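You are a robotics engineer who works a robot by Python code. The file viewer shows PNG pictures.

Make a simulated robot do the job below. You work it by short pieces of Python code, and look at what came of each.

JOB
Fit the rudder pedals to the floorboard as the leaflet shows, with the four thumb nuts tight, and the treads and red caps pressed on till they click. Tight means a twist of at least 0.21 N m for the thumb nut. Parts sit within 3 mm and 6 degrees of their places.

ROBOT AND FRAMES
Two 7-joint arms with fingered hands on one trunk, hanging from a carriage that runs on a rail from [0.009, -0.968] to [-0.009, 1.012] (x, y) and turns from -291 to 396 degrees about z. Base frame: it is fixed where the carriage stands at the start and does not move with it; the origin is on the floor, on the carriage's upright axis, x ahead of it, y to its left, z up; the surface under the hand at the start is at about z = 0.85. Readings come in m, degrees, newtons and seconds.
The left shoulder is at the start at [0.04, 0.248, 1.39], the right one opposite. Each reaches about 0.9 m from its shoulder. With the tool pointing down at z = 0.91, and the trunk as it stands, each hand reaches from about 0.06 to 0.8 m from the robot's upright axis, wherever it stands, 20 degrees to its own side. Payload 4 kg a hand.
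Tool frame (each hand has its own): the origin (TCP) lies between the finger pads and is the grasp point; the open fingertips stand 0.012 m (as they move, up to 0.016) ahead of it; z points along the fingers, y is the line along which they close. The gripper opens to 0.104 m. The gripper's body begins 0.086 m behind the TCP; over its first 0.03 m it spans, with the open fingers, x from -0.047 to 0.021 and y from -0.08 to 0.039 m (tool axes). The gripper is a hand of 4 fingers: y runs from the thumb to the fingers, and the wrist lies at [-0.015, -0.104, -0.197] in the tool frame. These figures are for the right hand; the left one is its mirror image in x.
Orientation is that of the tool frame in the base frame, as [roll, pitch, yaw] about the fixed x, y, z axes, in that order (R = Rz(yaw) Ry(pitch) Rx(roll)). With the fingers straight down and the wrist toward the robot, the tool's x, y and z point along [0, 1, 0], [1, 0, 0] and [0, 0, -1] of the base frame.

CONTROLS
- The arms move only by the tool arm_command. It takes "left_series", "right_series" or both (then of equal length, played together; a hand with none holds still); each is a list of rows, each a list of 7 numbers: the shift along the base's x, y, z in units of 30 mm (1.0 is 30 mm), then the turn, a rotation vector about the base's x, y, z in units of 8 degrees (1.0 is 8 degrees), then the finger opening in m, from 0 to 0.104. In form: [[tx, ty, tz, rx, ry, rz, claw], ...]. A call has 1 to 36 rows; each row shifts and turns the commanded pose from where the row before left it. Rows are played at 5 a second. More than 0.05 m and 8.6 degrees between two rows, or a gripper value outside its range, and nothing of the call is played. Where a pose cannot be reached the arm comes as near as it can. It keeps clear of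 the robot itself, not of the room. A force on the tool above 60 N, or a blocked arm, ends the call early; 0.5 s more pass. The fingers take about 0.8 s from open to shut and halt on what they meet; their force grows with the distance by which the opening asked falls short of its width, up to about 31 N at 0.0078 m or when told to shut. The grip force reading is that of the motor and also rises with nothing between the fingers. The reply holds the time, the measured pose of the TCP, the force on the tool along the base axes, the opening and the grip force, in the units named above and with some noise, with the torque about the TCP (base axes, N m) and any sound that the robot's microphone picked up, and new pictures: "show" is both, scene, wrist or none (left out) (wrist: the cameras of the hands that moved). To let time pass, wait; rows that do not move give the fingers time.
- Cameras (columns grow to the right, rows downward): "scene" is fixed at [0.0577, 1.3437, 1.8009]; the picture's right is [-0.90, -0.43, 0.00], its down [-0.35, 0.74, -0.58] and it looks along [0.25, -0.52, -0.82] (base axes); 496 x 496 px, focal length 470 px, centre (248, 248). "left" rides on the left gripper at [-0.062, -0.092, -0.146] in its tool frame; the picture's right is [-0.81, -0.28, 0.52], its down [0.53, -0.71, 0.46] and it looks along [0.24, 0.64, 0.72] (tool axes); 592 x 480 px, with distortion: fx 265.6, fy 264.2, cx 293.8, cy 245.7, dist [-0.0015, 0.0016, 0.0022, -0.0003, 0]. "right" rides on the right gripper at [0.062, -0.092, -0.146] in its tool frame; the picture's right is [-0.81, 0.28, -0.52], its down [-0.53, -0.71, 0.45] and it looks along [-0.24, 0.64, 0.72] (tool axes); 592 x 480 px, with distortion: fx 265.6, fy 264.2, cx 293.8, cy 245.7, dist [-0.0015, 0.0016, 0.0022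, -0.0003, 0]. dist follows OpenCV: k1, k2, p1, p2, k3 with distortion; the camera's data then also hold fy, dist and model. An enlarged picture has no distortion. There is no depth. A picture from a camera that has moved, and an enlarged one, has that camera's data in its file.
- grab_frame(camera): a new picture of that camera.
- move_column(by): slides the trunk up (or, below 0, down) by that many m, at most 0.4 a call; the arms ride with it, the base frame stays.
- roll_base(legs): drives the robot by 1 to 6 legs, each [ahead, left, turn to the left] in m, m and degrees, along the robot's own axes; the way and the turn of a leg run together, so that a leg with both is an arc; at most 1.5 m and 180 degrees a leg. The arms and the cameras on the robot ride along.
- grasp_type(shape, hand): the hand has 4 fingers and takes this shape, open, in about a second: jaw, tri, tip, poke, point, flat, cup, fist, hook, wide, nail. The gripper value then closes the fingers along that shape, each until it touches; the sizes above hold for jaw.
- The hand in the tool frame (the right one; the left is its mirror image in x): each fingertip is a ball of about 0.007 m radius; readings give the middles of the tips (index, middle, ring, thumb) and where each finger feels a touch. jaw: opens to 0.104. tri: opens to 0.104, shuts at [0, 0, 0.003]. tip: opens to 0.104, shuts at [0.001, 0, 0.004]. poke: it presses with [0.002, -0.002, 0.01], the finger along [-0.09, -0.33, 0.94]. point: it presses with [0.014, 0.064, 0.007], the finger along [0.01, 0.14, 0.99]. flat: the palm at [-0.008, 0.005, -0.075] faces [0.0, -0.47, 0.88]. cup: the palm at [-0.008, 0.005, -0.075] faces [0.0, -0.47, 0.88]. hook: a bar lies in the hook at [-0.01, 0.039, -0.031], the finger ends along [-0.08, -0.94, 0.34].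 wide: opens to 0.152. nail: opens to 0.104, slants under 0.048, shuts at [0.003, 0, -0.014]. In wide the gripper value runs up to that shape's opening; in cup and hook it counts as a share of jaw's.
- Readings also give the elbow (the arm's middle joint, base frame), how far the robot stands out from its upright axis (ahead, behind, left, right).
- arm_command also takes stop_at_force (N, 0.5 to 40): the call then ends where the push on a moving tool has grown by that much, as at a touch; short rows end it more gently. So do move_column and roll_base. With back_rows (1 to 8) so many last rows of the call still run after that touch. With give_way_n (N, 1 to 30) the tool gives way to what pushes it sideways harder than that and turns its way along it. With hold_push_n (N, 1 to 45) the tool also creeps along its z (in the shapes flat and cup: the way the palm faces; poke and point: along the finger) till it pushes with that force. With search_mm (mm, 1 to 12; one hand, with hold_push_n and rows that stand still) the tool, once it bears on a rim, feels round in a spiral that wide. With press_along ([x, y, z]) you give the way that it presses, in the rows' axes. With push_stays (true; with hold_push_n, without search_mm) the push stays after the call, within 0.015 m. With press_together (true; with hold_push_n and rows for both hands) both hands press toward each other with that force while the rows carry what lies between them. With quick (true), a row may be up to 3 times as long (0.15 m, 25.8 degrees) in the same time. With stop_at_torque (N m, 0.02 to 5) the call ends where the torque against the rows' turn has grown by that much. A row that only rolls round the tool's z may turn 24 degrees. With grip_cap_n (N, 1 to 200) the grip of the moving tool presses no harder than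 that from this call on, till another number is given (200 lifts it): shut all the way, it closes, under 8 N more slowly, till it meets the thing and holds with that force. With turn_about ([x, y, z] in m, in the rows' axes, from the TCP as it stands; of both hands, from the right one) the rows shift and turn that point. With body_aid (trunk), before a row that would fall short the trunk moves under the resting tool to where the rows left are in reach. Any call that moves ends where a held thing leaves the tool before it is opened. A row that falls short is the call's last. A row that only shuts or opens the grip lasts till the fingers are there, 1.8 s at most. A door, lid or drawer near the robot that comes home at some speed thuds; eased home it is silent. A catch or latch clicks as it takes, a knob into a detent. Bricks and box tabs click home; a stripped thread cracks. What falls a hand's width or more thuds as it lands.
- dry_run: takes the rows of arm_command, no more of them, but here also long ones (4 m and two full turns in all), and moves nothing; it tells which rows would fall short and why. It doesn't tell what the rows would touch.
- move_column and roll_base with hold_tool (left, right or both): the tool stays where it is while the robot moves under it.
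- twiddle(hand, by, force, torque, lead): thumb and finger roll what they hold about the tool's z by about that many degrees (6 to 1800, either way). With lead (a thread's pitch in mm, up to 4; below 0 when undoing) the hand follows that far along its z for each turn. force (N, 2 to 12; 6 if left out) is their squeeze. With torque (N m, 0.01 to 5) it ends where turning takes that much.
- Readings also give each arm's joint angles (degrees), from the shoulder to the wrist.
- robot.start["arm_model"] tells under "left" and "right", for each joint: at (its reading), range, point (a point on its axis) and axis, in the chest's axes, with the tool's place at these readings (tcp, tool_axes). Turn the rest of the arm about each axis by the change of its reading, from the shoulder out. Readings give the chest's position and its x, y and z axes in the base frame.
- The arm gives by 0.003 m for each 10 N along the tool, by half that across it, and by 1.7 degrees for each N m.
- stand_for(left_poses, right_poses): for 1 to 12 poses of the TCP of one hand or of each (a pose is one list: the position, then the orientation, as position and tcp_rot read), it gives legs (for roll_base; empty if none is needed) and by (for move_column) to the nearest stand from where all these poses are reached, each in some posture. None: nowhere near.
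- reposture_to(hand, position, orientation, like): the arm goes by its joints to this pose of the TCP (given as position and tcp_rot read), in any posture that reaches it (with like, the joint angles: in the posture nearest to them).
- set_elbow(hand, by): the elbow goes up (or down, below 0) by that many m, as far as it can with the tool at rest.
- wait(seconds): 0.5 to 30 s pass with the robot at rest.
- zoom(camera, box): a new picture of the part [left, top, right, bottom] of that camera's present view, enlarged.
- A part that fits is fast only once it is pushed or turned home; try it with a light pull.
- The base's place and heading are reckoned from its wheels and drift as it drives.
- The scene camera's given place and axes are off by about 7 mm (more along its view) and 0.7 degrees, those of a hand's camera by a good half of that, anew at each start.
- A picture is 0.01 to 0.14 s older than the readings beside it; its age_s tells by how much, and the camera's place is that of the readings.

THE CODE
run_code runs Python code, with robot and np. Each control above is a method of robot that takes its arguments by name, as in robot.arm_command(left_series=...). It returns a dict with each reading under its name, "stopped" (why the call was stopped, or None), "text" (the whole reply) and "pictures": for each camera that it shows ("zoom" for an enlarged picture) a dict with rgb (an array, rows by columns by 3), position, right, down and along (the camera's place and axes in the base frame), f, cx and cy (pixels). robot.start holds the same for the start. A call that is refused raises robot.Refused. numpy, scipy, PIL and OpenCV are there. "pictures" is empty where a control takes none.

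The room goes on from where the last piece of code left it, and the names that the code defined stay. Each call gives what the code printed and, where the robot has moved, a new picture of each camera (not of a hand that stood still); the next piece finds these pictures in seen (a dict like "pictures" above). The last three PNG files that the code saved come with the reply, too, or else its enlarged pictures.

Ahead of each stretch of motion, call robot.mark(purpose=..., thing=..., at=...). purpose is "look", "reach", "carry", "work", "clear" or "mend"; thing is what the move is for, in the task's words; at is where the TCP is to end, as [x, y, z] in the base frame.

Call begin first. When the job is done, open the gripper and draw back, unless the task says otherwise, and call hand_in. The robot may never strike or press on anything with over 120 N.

Request:
begin()

```text
The code runs in /workdir/runs/start0.
time: 0.0
left_position: [0.3996, 0.4373, 1.1847]
left_tcp_rot: [-179.9, 0.1, 90.0]
left_force: [-0.8, 0.0, 0.0]
left_torque: [0.03, -0.03, -0.01]
left_opening: 0.1037
left_gripper_force: 0.0
left_shape: jaw
left_fingertips: [[-0.0062, 0.0579, 0.0028], [0.0105, 0.0589, 0.0033], [0.0281, 0.0604, -0.0004], [0.0002, -0.0593, 0.0019]]
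left_joint angles: [-15.7, 47.2, 36.6, 132.9, 56.2, -90.3, 11.7]
left_elbow: [0.0071, 0.4988, 1.1836]
right_position: [0.3831, 0.0638, 1.1319]
right_tcp_rot: [-180.0, -0.1, 90.0]
right_force: [-0.2, -0.4, -0.3]
right_torque: [-0.02, 0.02, 0.0]
right_opening: 0.1034
right_gripper_force: 0.1
right_shape: jaw
right_fingertips: [[0.0055, 0.0583, 0.0034], [-0.0114, 0.0597, 0.0045], [-0.0276, 0.0588, 0.0003], [-0.0008, -0.0587, 0.0024]]
right_joint angles: [21.3, -4.8, -54.6, 121.4, -17.1, -115.0, 45.8]
right_elbow: [0.1729, -0.1941, 1.0979]
trunk travel left (down, up): [-0.512, 0.251]
robot x, y, heading: [0.0016, -0.0003, 0.1]
stands out: [0.476, 0.094, 0.574, 0.312]
chest position: [0.0006, -0.0001, 1.3897]
chest axes: [[1.0, 0.0, 0.0], [0.0, 1.0, 0.0], [0.0, 0.0, 1.0]]
at 0 s; pictures: scene, right, left
```

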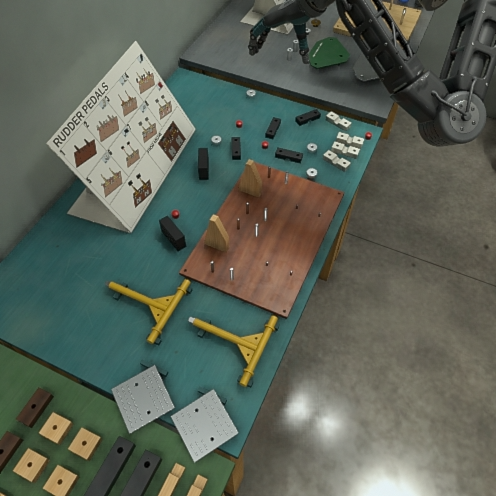

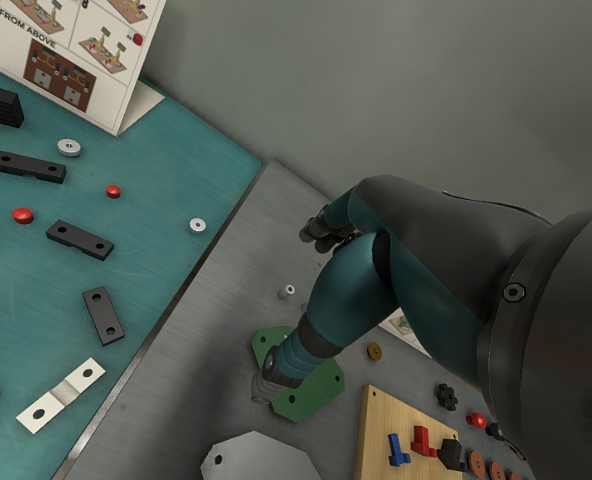

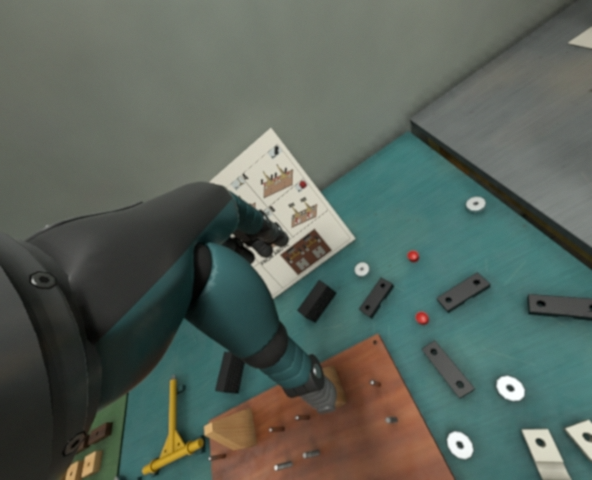

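```python
from PIL import Image
import cv2, json
def save(p,name):
    Image.fromarray(p['rgb']).save(name)
print(robot.start.keys())
print(robot.start['arm_model'])
z=robot.zoom(camera='scene',box=[40,35,205,240])
print(z['text'])
p=z['pictures']['zoom'];print({k:v for k,v in p.items() if k!='rgb'},p['rgb'].shape)
save(p,'a.png')
z=robot.zoom(camera='scene',box=[60,90,160,190]);save(z['pictures']['zoom'],'b.png')
z=robot.zoom(camera='scene',box=[110,50,200,150]);save(z['pictures']['zoom'],'c.png')
```

```text
dict_keys(['stopped', 'text', 'time', 'left_position', 'left_tcp_rot', 'left_force', 'left_torque', 'left_opening', 'left_gripper_force', 'left_shape', 'left_fingertips', 'left_joint angles', 'left_elbow', 'right_position', 'right_tcp_rot', 'right_force', 'right_torque', 'right_opening', 'right_gripper_force', 'right_shape', 'right_fingertips', 'right_joint angles', 'right_elbow', 'trunk travel left (down, up)', 'robot x, y, heading', 'stands out', 'chest position', 'chest axes', 'pictures', 'arm_model'])
{'left': {'at': [-15.72, 47.17, 36.56, 132.9, 56.19, -90.34, 11.69], 'range': [[-66.0, 170.0], [-23.0, 147.0], [-147.0, 147.0], [2.0, 144.0], [-164.0, 164.0], [-115.0, 115.0], [-172.0, 172.0]], 'point': [[0.04, 0.1765, 0.0], [0.04, 0.2483, 0.0], [0.0221, 0.3197, -0.0637], [0.0077, 0.4987, -0.2061], [0.1098, 0.5009, -0.1497], [0.2958, 0.4525, -0.0078], [0.3289, 0.4525, -0.0517]], 'axis': [[0.0, -1.0, 0.0], [0.9626, 0.0, -0.2709], [0.1842, -0.7334, 0.6544], [0.4137, -0.5461, -0.7284], [-0.7785, 0.2026, -0.594], [-0.1619, -0.9793, -0.1218], [-0.6017, 0.0002, 0.7987]], 'slides': [False, False, False, False, False, False, False], 'tcp': [0.4003, 0.4375, -0.205], 'tool_axes': [[0.0001, 1.0, -0.0001], [1.0, -0.0001, -0.0001], [-0.0001, -0.0001, -1.0]]}, 'right': {'at':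 [21.32, -4.77, -54.62, 121.35, -17.12, -114.95, 45.82], 'range': [[-66.0, 170.0], [-23.0, 147.0], [-147.0, 147.0], [2.0, 144.0], [-164.0, 164.0], [-115.0, 115.0], [-172.0, 172.0]], 'point': [[0.04, -0.1765, 0.0], [0.04, -0.2483, 0.0], [0.0753, -0.2402, -0.0903], [0.1734, -0.1963, -0.2928], [0.2194, -0.1079, -0.2321], [0.2794, 0.0476, -0.0608], [0.3125, 0.0476, -0.1047]], 'axis': [[0.0, -1.0, 0.0], [-0.9315, 0.0, -0.3637], [0.3624, 0.0832, -0.9283], [0.777, -0.577, 0.2516], [0.251, 0.6505, 0.7168], [0.5727, -0.6968, 0.4319], [0.6017, -0.0006, -0.7987]], 'slides': [False, False, False, False, False, False, False], 'tcp': [0.3838, 0.0625, -0.2581], 'tool_axes': [[0.0002, 1.0, -0.0006], [1.0, -0.0002, -0.0002], [-0.0002, -0.0006, -1.0]]}}
2.42 times; it has an f, cx and cy of its own
{'position': array([0.0577, 1.3437, 1.8009]), 'right': array([-0.9045, -0.4265,  0.    ]), 'down': array([-0.3484,  0.7388, -0.5769]), 'along': array([ 0.246 , -0.5218, -0.8168]), 'f': 1138.0, 'cx': 551.6, 'cy': 515.4, 'age_s': 0.033} (496, 496, 3)
at 0 s; pictures: a.png, b.png, c.png
```

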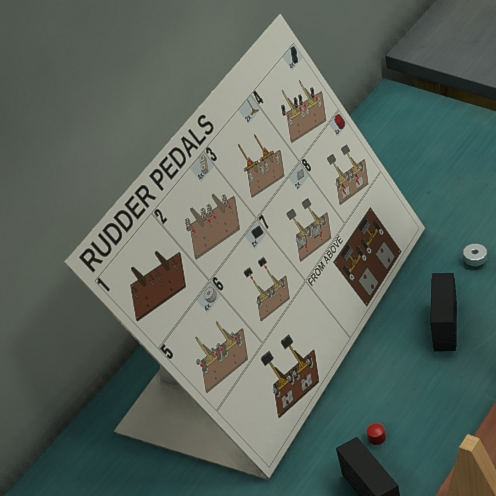

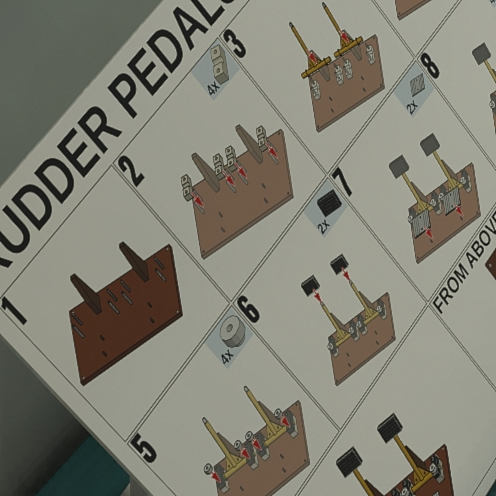

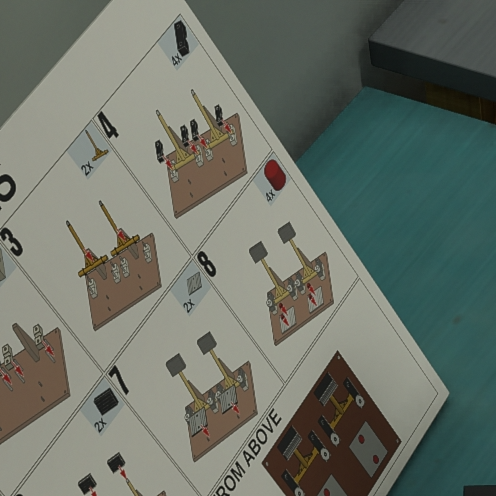

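```python
def mosaic(camera,box,S=6,tile=80):
    x0,y0,x1,y1=box
    W=int((x1-x0)*S);H=int((y1-y0)*S)
    out=np.zeros((H,W,3),np.float32);wt=np.zeros((H,W,1),np.float32)
    base=robot.grab_frame(camera=camera)['pictures'][camera]
    f0,cx0,cy0=base['f'],base['cx'],base['cy']
    # virtual camera
    f=f0*S;cx=(cx0-x0)*S;cy=(cy0-y0)*S
    hh,ww=base['rgb'].shape[:2]
    for ty in np.arange(y0,y1,tile-4):
        for tx in np.arange(x0,x1,tile-4):
            tx_=int(min(tx,ww-tile));ty_=int(min(ty,hh-tile))
            p=robot.zoom(camera=camera,box=[tx_,ty_,tx_+tile,ty_+tile])['pictures']['zoom']
            s=f/p['f']
            M=np.array([[s,0,cx-s*p['cx']],[0,s,cy-s*p['cy']]])
            im=cv2.warpAffine(p['rgb'].astype(np.float32),M,(W,H),flags=cv2.INTER_LINEAR)
            m=np.zeros(p['rgb'].shape[:2],np.float32);m[2:-2,2:-2]=1
            m=cv2.warpAffine(m,M,(W,H))[...,None]
            m=(m>0.99).astype(np.float32)
            out+=im*m;wt+=m
    out=(out/np.maximum(wt,1e-6)).clip(0,255).astype(np.uint8)
    return dict(rgb=out,position=p['position'],right=p['right'],down=p['down'],along=p['along'],f=f,cx=cx,cy=cy)
M0=mosaic('scene',[30,30,400,480])
print(M0['rgb'].shape)
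Image.fromarray(M0['rgb']).save('M0.jpg')
# leaflet corners in zoom a: 
za=dict(f=1138.0,cx=551.6,cy=515.4)
def conv(u,v): return [(u-za['cx'])/za['f']*M0['f']+M0['cx'],(v-za['cy'])/za['f']*M0['f']+M0['cy']]
src=np.float32([conv(66,261),conv(281,14),conv(425,230),conv(270,478)])
dst=np.float32([[0,0],[1800,0],[1800,1300],[0,1300]])
L=cv2.warpPerspective(M0['rgb'],cv2.getPerspectiveTransform(src,dst),(1800,1300),flags=cv2.INTER_CUBIC)
Image.fromarray(L).save('leaf.png')
```

```text
(2700, 2220, 3)
at 0 s; pictures: leaf.png
```

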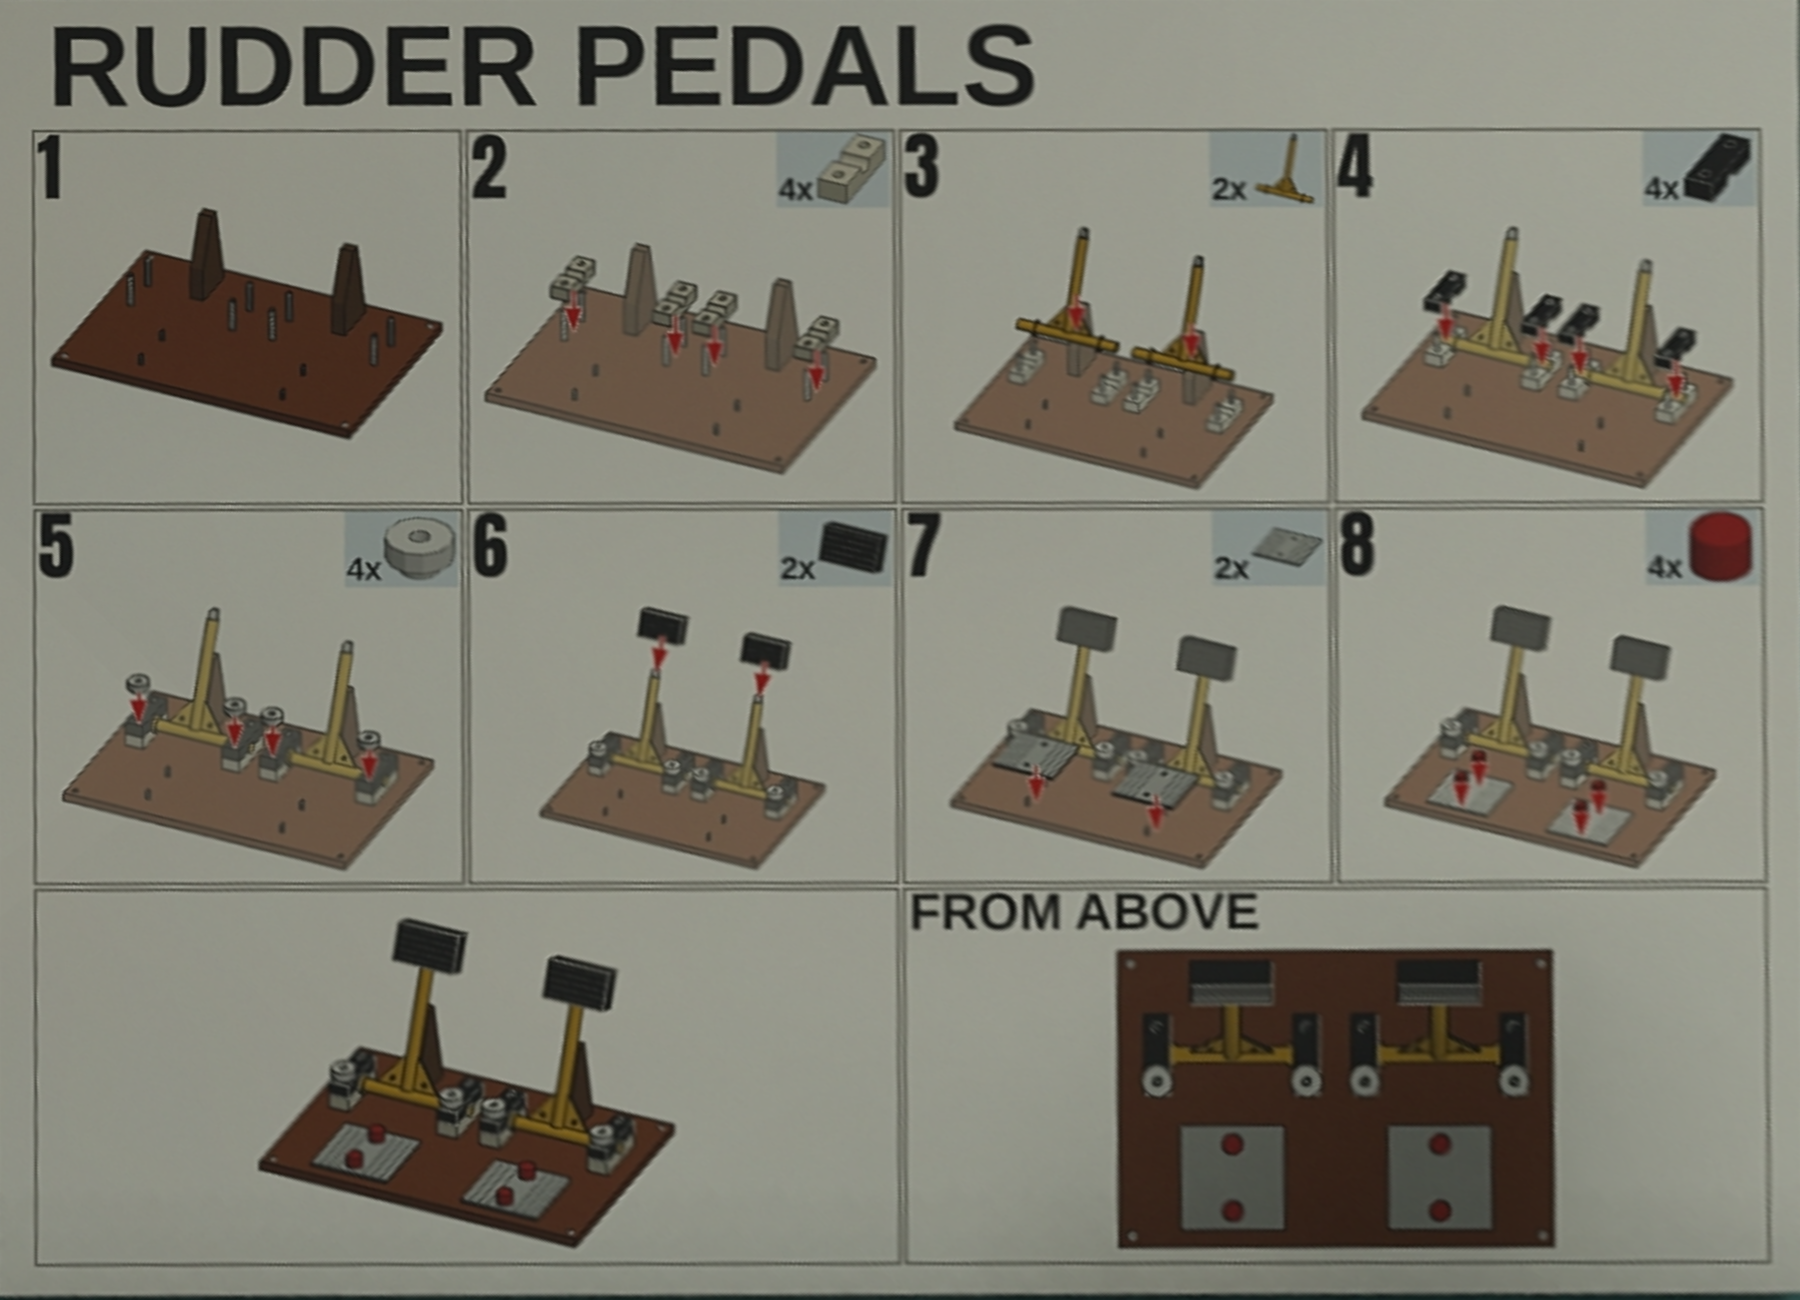

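```python
def crop(p,box,name,s=1,gain=1.0,grid=0):
    x0,y0,x1,y1=[int(v) for v in box]
    im=p['rgb'][max(y0,0):y1,max(x0,0):x1]
    if s!=1: im=cv2.resize(im,None,fx=s,fy=s,interpolation=cv2.INTER_CUBIC)
    if gain!=1: im=(255*(im/255.)**(1/gain)).astype(np.uint8)
    im=np.ascontiguousarray(im)
    if grid:
        for x in range((x0//grid+1)*grid,x1,grid):
            X=int((x-x0+.5)*s-.5);cv2.line(im,(X,0),(X,8),(255,255,0),1);cv2.putText(im,str(x),(X+2,18),0,0.4,(255,255,0),1)
        for y in range((y0//grid+1)*grid,y1,grid):
            Y=int((y-y0+.5)*s-.5);cv2.line(im,(0,Y),(8,Y),(255,255,0),1);cv2.putText(im,str(y),(10,Y+4),0,0.4,(255,255,0),1)
    Image.fromarray(im).save(name)
crop(M0,[950,300,2150,1000],'a.png',1.4,1.3,100)
crop(M0,[750,720,1950,1800],'b.png',1.2,1.3,100)
crop(M0,[400,1450,1600,2650],'c.png',1.1,1.3,100)
```

```text
at 0 s; pictures: a.png, b.png, c.png
```

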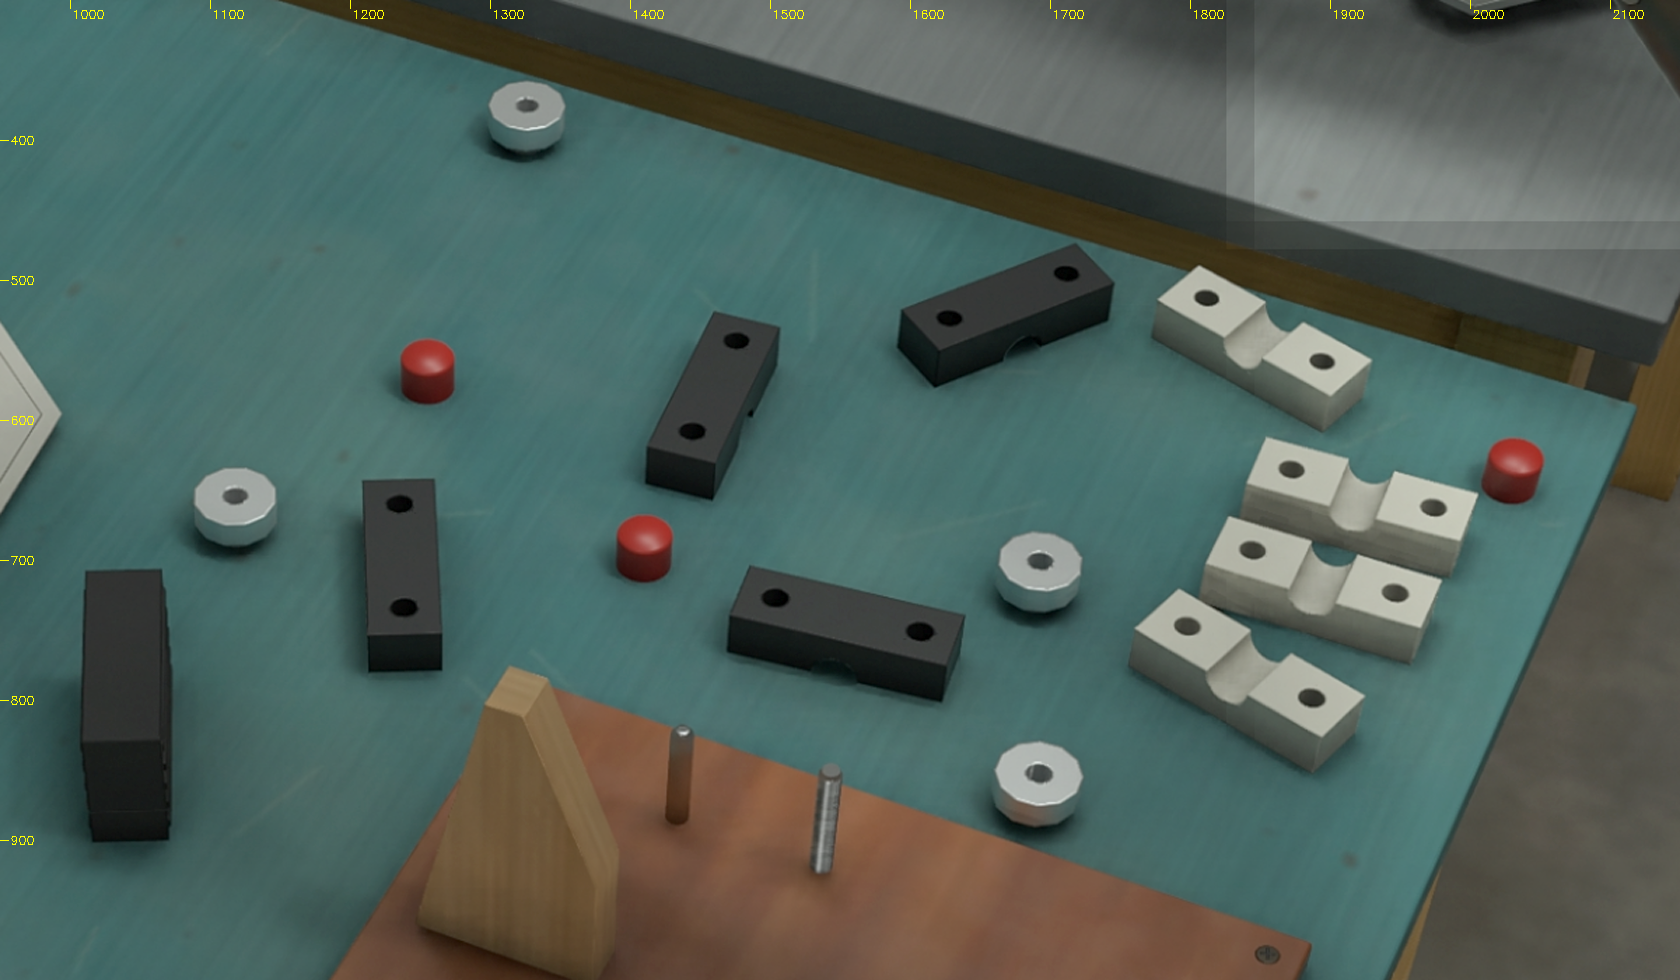

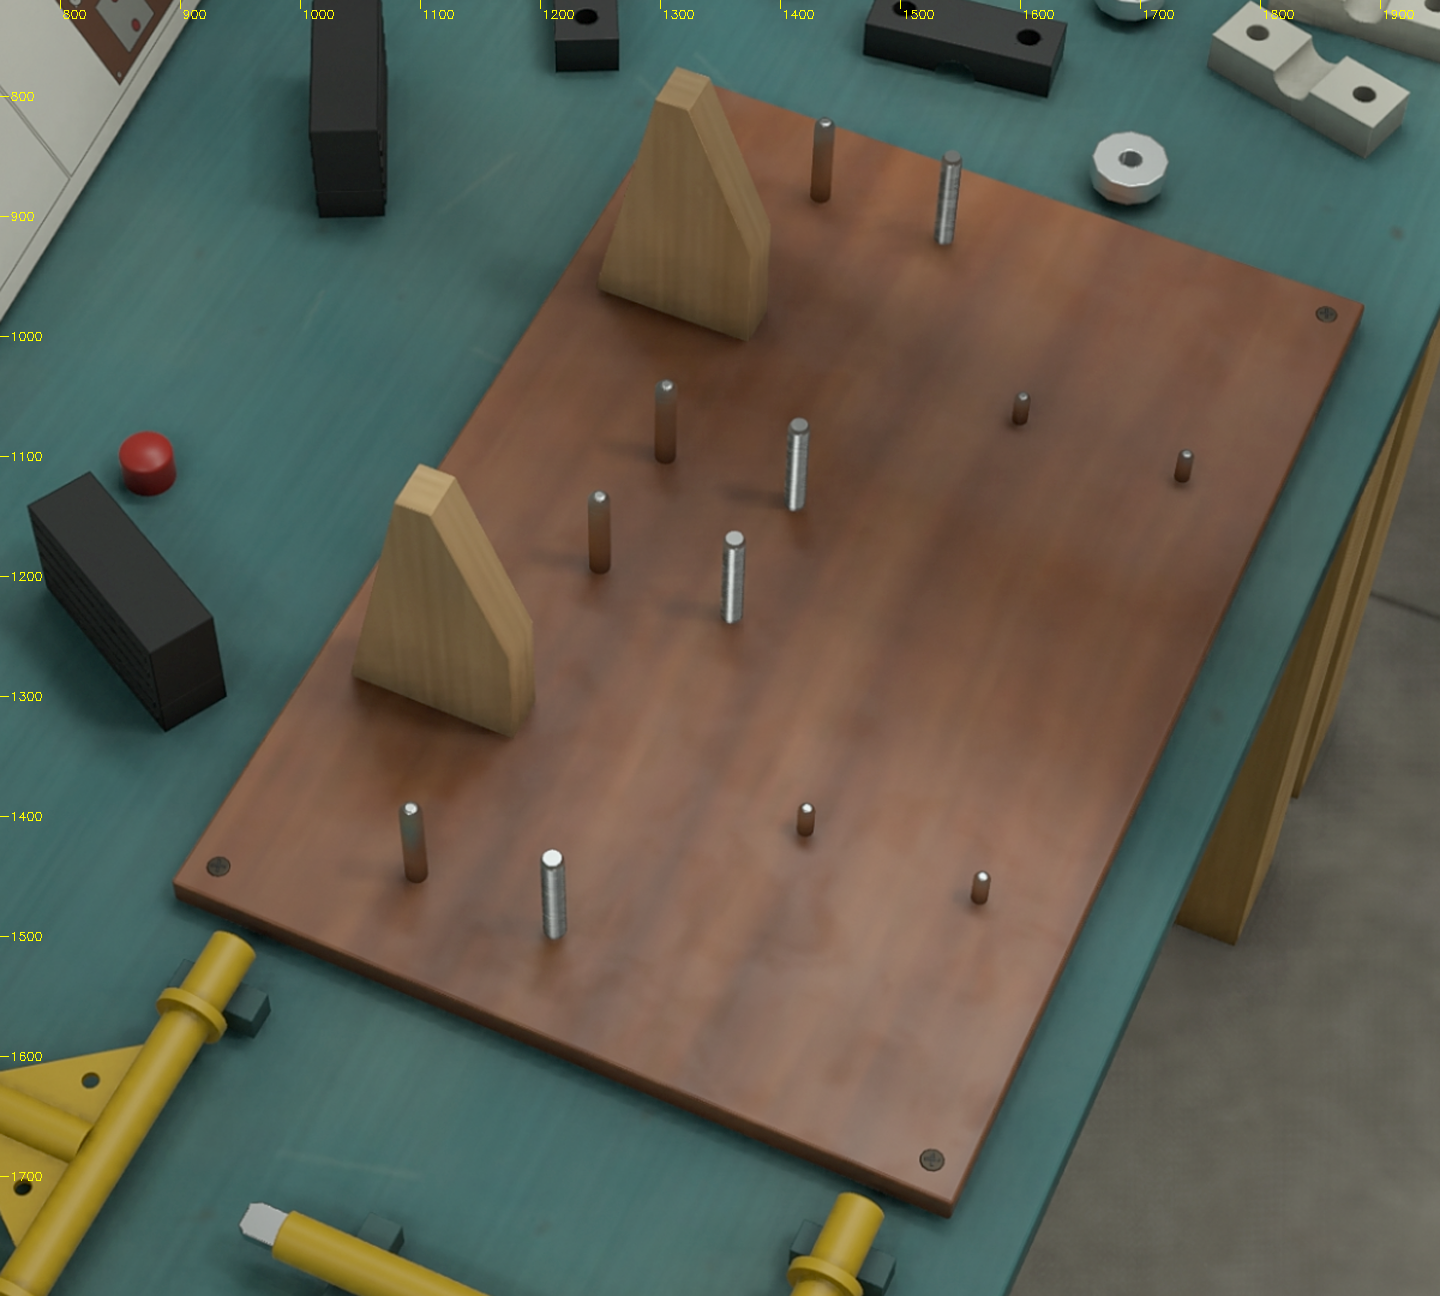

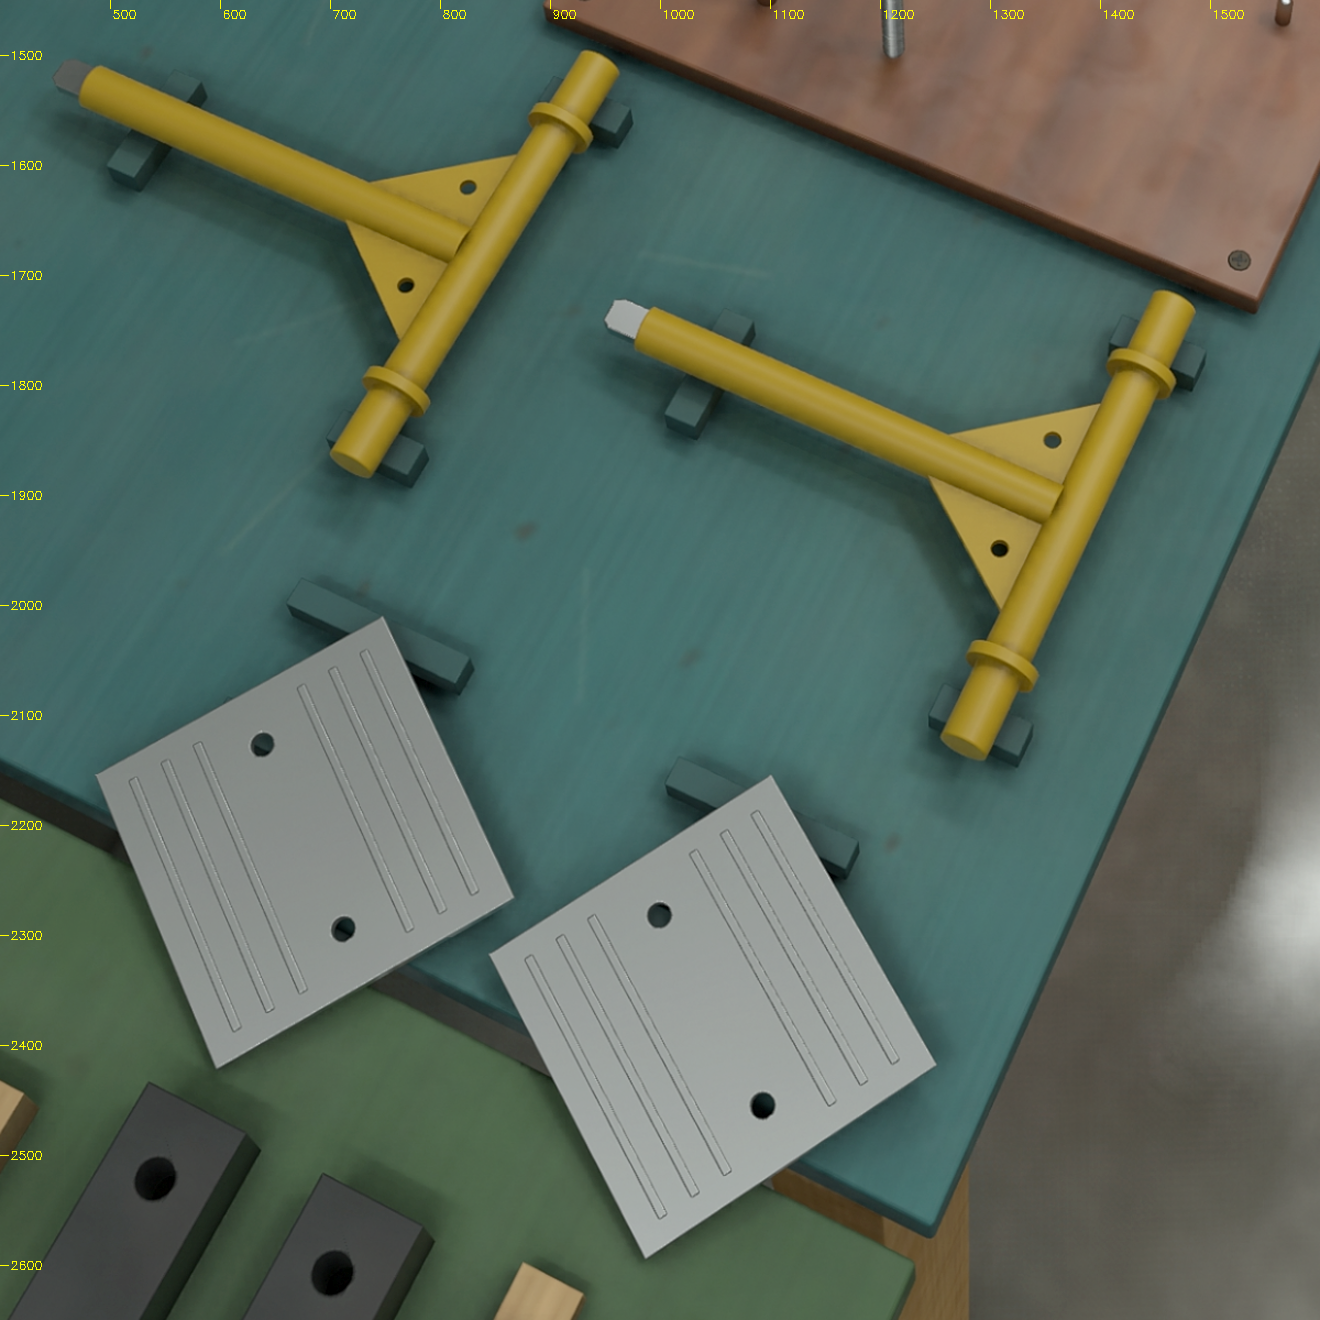

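```python
ML0=mosaic('left',[120,110,592,480],S=4,tile=118)
MR0=mosaic('right',[0,0,300,480],S=4,tile=118)
print(ML0['rgb'].shape,MR0['rgb'].shape)
for p in (M0,ML0,MR0): print({k:v for k,v in p.items() if k!='rgb'})
crop(ML0,[0,0,1888,1480],'a.png',1,1.1,100)
crop(MR0,[0,0,1200,1920],'b.png',1,1.1,100)
```

```text
(1480, 1888, 3) (1920, 1200, 3)
{'position': array([0.0577, 1.3437, 1.8009]), 'right': array([-0.9045, -0.4265,  0.    ]), 'down': array([-0.3484,  0.7388, -0.5769]), 'along': array([ 0.246 , -0.5218, -0.8168]), 'f': 2821.8, 'cx': 1308.0, 'cy': 1308.0}
{'position': array([0.307 , 0.3739, 1.3308]), 'right': array([-0.2749, -0.8099, -0.5181]), 'down': array([-0.7137,  0.533 , -0.4545]), 'along': array([ 0.6443,  0.2448, -0.7246]), 'f': 1062.4, 'cx': 695.2, 'cy': 542.8}
{'position': array([0.2906, 0.1255, 1.2781]), 'right': array([ 0.2746, -0.8102,  0.5178]), 'down': array([-0.7137, -0.5326, -0.4549]), 'along': array([ 0.6444, -0.2447, -0.7245]), 'f': 1062.4, 'cx': 1175.2, 'cy': 982.8}
at 0 s; pictures: a.png, b.png
```

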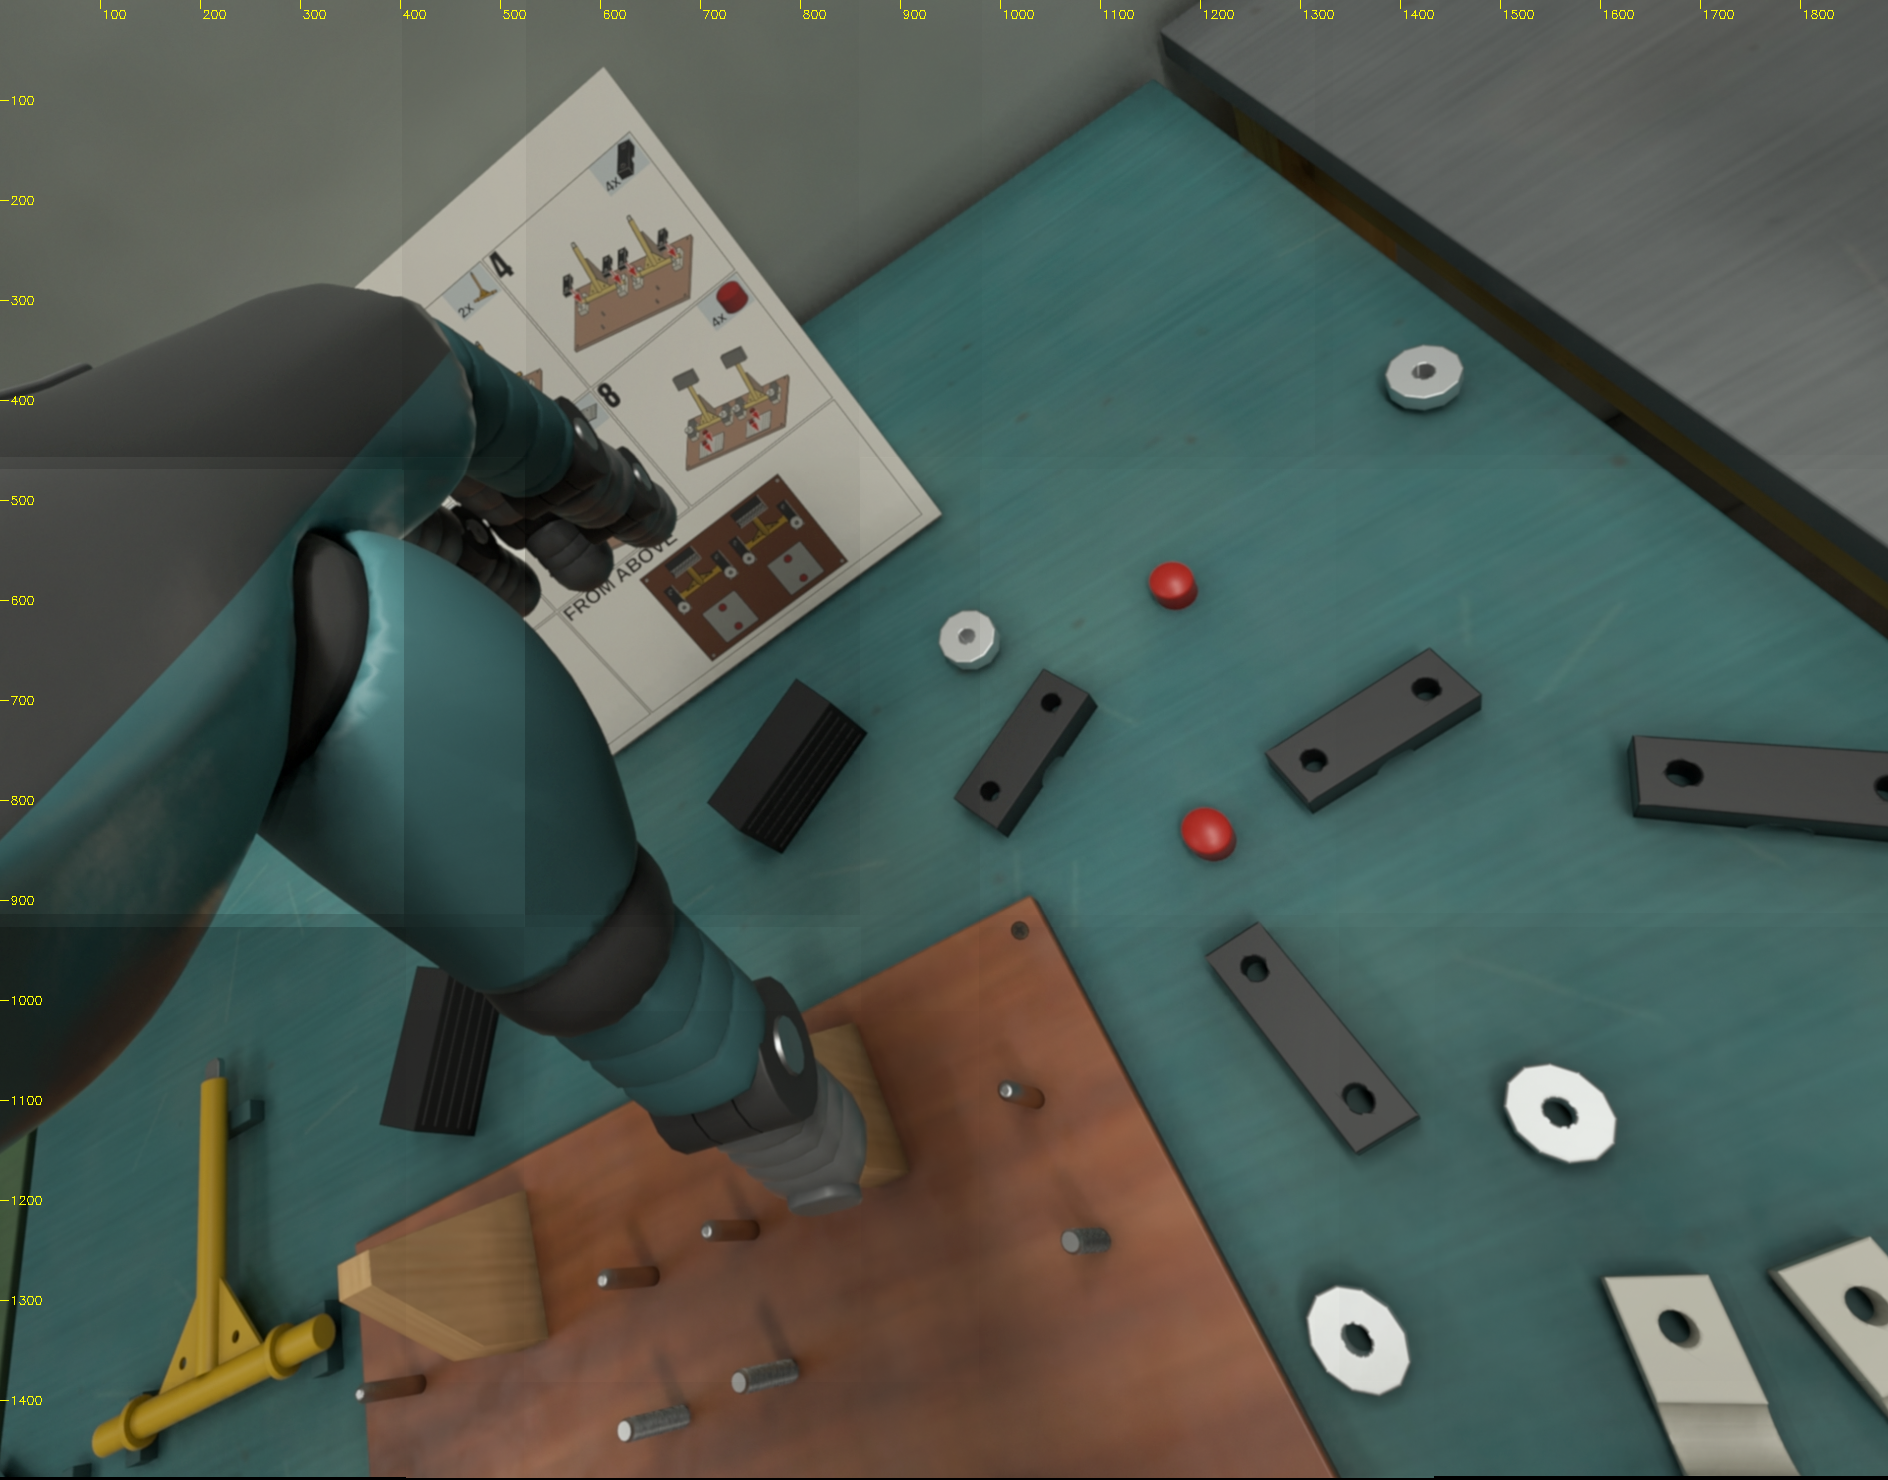

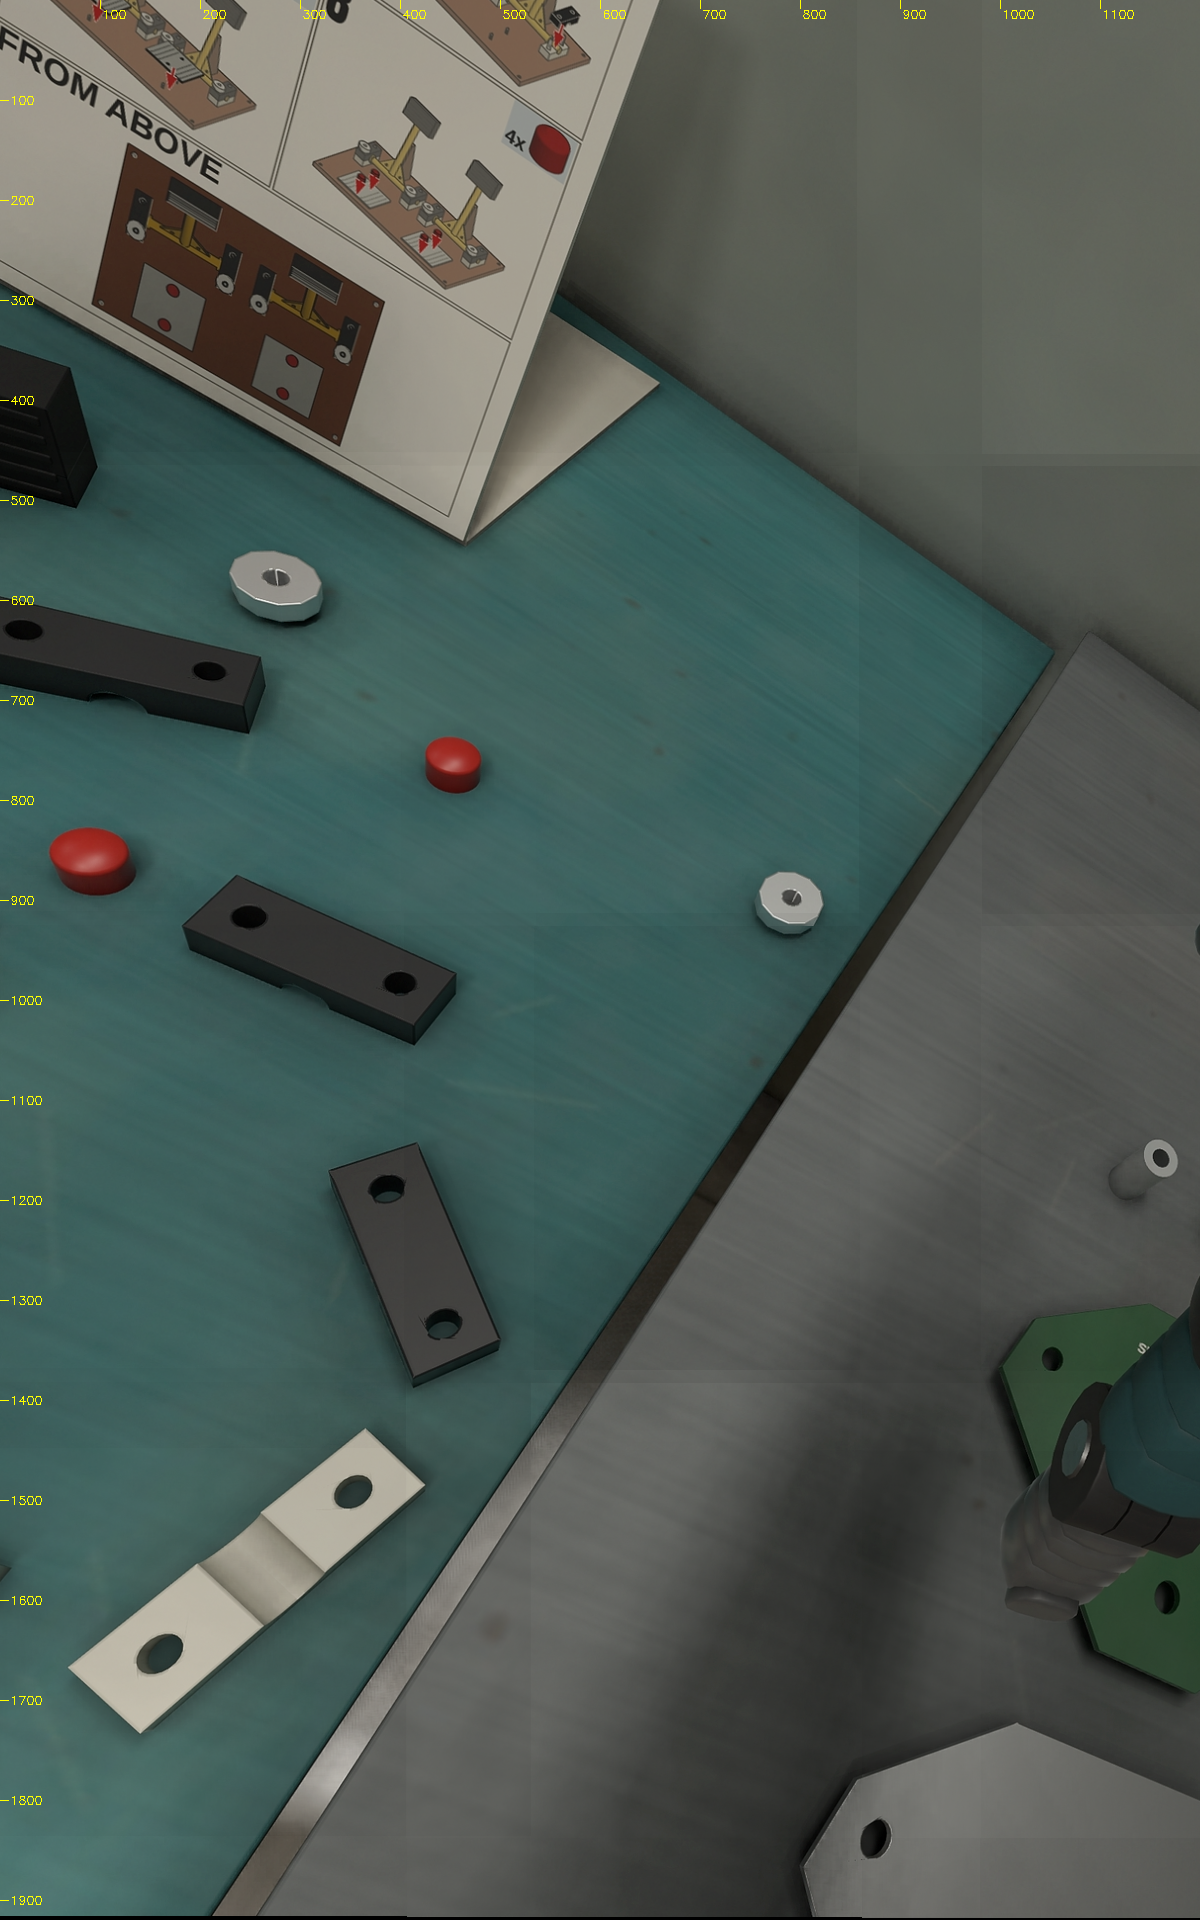

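```python
from scipy.spatial.transform import Rotation as Rot
from scipy.optimize import least_squares
np.set_printoptions(precision=4,suppress=True,linewidth=160)
def camR(p):
    R=np.array([p['right'],p['down'],p['along']],float).T
    U,_,Vt=np.linalg.svd(R);return U@Vt
CAL={'scene':np.zeros(6),'left':np.zeros(6),'right':np.zeros(6)}
M0['cam']='scene';ML0['cam']='left';MR0['cam']='right'
def campose(p,cal=None,d=None):
    c=(CAL if cal is None else cal)[p['cam']]
    R=camR(p);t=np.array(p['position'],float)+R@c[:3]
    R=R@Rot.from_rotvec(c[3:]).as_matrix()
    if d is None: d=p.get('d')
    if d is not None:
        t=t+d[:3];R=Rot.from_rotvec(d[3:]).as_matrix()@R
    return R,t
def proj(p,X,cal=None,d=None):
    R,t=campose(p,cal,d);q=(np.asarray(X,float)-t)@R
    return np.stack([p['f']*q[...,0]/q[...,2]+p['cx'],p['f']*q[...,1]/q[...,2]+p['cy']],-1)
def ray(p,u,v):
    R,t=campose(p);d=R@np.array([(u-p['cx'])/p['f'],(v-p['cy'])/p['f'],1.]);return t,d/np.linalg.norm(d)
def atz(p,u,v,z):
    t,d=ray(p,u,v);return t+d*(z-t[2])/d[2]
def tri(obs):
    A=np.zeros((3,3));b=np.zeros(3)
    for p,u,v in obs:
        t,d=ray(p,u,v);Q=np.eye(3)-np.outer(d,d);A+=Q;b+=Q@t
    return np.linalg.solve(A,b)
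def A_(x,y):return (950+(x+.5)/1.4-.5,300+(y+.5)/1.4-.5)
def B_(x,y):return (750+(x+.5)/1.2-.5,720+(y+.5)/1.2-.5)
def C_(x,y):return (400+(x+.5)/1.1-.5,1450+(y+.5)/1.1-.5)
S0=dict(N1=A_(527,105),N2=A_(235,495),N3=A_(1040,560),N4=A_(1039,773),K1a=A_(399,503),K1b=A_(404,607),K2a=A_(736,340),K2b=A_(692,431),K3a=A_(949,318),K3b=A_(1066,273),K4a=A_(775,597),K4b=A_(920,631),
 W1a=A_(1206,297),W1b=A_(1322,361),W2a=A_(1291,469),W2b=A_(1433,507),W3a=A_(1252,549),W3b=A_(1395,593),W4a=A_(1187,626),W4b=A_(1311,698),
 P1=B_(825,121),S1=B_(952,157),P2=B_(667,384),S2=B_(799,425),P3=B_(600,495),S3=B_(735,538),P4=B_(411,808),S4=B_(552,858),
 c1=B_(1326,314),c2=B_(218,866),c3=B_(932,1160),q1=B_(1023,396),q2=B_(1187,453),q3=B_(807,807),q4=B_(983,876),
 g1=C_(468,187),g2=C_(406,285),g3=C_(1052,439),g4=C_(999,548),h1=C_(262,744),h2=C_(343,929),h3=C_(659,915),h4=C_(763,1105),tab=(0,0))
del S0['tab']
L0=dict(N1=(1423,371),N2=(967,635),N3=(1559,1111),N4=(1357,1339),K1a=(1051,702),K1b=(990,791),K2a=(1426,688),K2b=(1313,760),K3a=(1683,772),K4a=(1255,967),K4b=(1358,1098),W4a=(1675,1327),W3a=(1862,1304),P1=(1006,1090),S1=(1071,1241),P2=(707,1231),S2=(739,1382),P3=(603,1280),S3=(624,1431),P4=(360,1394),g1=(236,1336),g2=(182,1363))
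R0=dict(N1=(791,897),N2=(276,577),K1a=(209,670),K1b=(23,629),K2a=(400,983),K2b=(248,916),K3a=(387,1188),K3b=(443,1323),W1a=(353,1491),W1b=(159,1653))
VIEWS=[(M0,S0),(ML0,L0),(MR0,R0)]
def BA(views,extra=None,verbose=True,sig=1.0):
    names=sorted({n for p,o in views for n in o if sum(n in oo for _,oo in views)>=2})
    X0=np.array([tri([(p,*o[n]) for p,o in views if n in o]) for n in names])
    cams=['scene','left','right'];nv=len(views)
    def unpack(x):
        cal={c:x[6*i:6*i+6] for i,c in enumerate(cams)}
        D=x[18:18+6*nv].reshape(nv,6);X=x[18+6*nv:].reshape(-1,3)
        return cal,D,X
    def res(x,rep=False):
        cal,D,X=unpack(x);r=[];P=dict(zip(names,X))
        for k,(p,o) in enumerate(views):
            ns=[n for n in o if n in P]
            if ns:
                e=proj(p,np.array([P[n] for n in ns]),cal,D[k])-np.array([o[n] for n in ns])
                if rep: print(k,p['cam'],'rms %.2f'%np.sqrt((e**2).mean()),{n:np.round(v,1).tolist() for n,v in zip(ns,e) if np.abs(v).max()>2.5},np.round(D[k]*1000,1))
                r.append(e.ravel()/p.get('sig',sig))
            s=p.get('ps',1e-6 if p['cam']=='scene' else 0.0004)
            r.append(D[k]/np.array([s]*3+[1e-6 if p['cam']=='scene' else 0.001]*3))
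        r.append(cal['scene']/np.array([.005,.005,.008,.008,.008,.008]))
        for c in cams[1:]: r.append(cal[c]/np.array([.003,.003,.004,.005,.005,.005]))
        if extra: r.append(np.array(extra(P),float).ravel())
        return np.concatenate(r)
    x0=np.concatenate([np.concatenate([CAL[c] for c in cams]),np.zeros(6*nv),X0.ravel()])
    s=least_squares(res,x0,x_scale=0.001,loss='soft_l1',f_scale=2.0)
    cal,D,X=unpack(s.x)
    if verbose: res(s.x,True)
    for c in cams: CAL[c]=cal[c].copy()
    for k,(p,o) in enumerate(views): p['d']=D[k].copy()
    return dict(zip(names,X))
def ex(P):
    r=[]
    for grp in (['N1','N2','N3','N4'],['K1a','K1b','K2a','K2b','K3a','K3b','K4a','K4b'],['W1a','W1b','W3a','W4a'],['P1','P2','P3','P4'],['S1','S2','S3']):
        z=np.array([P[n][2] for n in grp]);r+=list((z-z.mean())/0.0003)
    return r
P=BA(VIEWS,ex)
for c in CAL: print(c,CAL[c])
for n in P: print(n,P[n])
```

```text
0 scene rms 0.23 {} [ 0.  0.  0.  0.  0. -0.]
1 left rms 0.19 {} [ 0.  -0.   0.  -0.1 -0.1  0. ]
2 right rms 0.13 {} [-0.   0.  -0.   0.   0.1  0.1]
scene [-0.002  -0.0002 -0.001  -0.0087  0.006  -0.0031]
left [ 0.0006 -0.002   0.0002  0.0017  0.0014 -0.0029]
right [-0.0019  0.001  -0.002  -0.0002 -0.0034 -0.0023]
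K1a [0.5375 0.3981 0.8361]
K1b [0.5132 0.444  0.836 ]
K2a [0.4643 0.2668 0.8361]
K2b [0.4592 0.3188 0.8361]
K3a [0.3984 0.2213 0.8361]
K3b [0.3683 0.1792 0.8361]
K4a [0.3992 0.3837 0.836 ]
K4b [0.3476 0.3776 0.8361]
N1 [0.592  0.1746 0.8341]
N2 [0.593  0.4174 0.8341]
N3 [0.3232 0.3246 0.834 ]
N4 [0.287  0.4207 0.834 ]
P1 [0.3904 0.4878 0.8706]
P2 [0.3892 0.6315 0.8706]
P3 [0.3888 0.6873 0.8705]
P4 [0.3878 0.8312 0.8705]
S1 [0.3385 0.4876 0.8746]
S2 [0.3375 0.6316 0.8747]
S3 [0.3369 0.6875 0.8748]
W1a [0.3165 0.1695 0.8362]
W1b [0.2666 0.1844 0.8361]
W3a [0.2575 0.2902 0.8363]
W4a [0.2653 0.3356 0.8362]
g1 [0.4432 0.9503 0.8391]
g2 [0.4428 0.9924 0.8395]
at 0 s; pictures: none, as the robot has not moved
```

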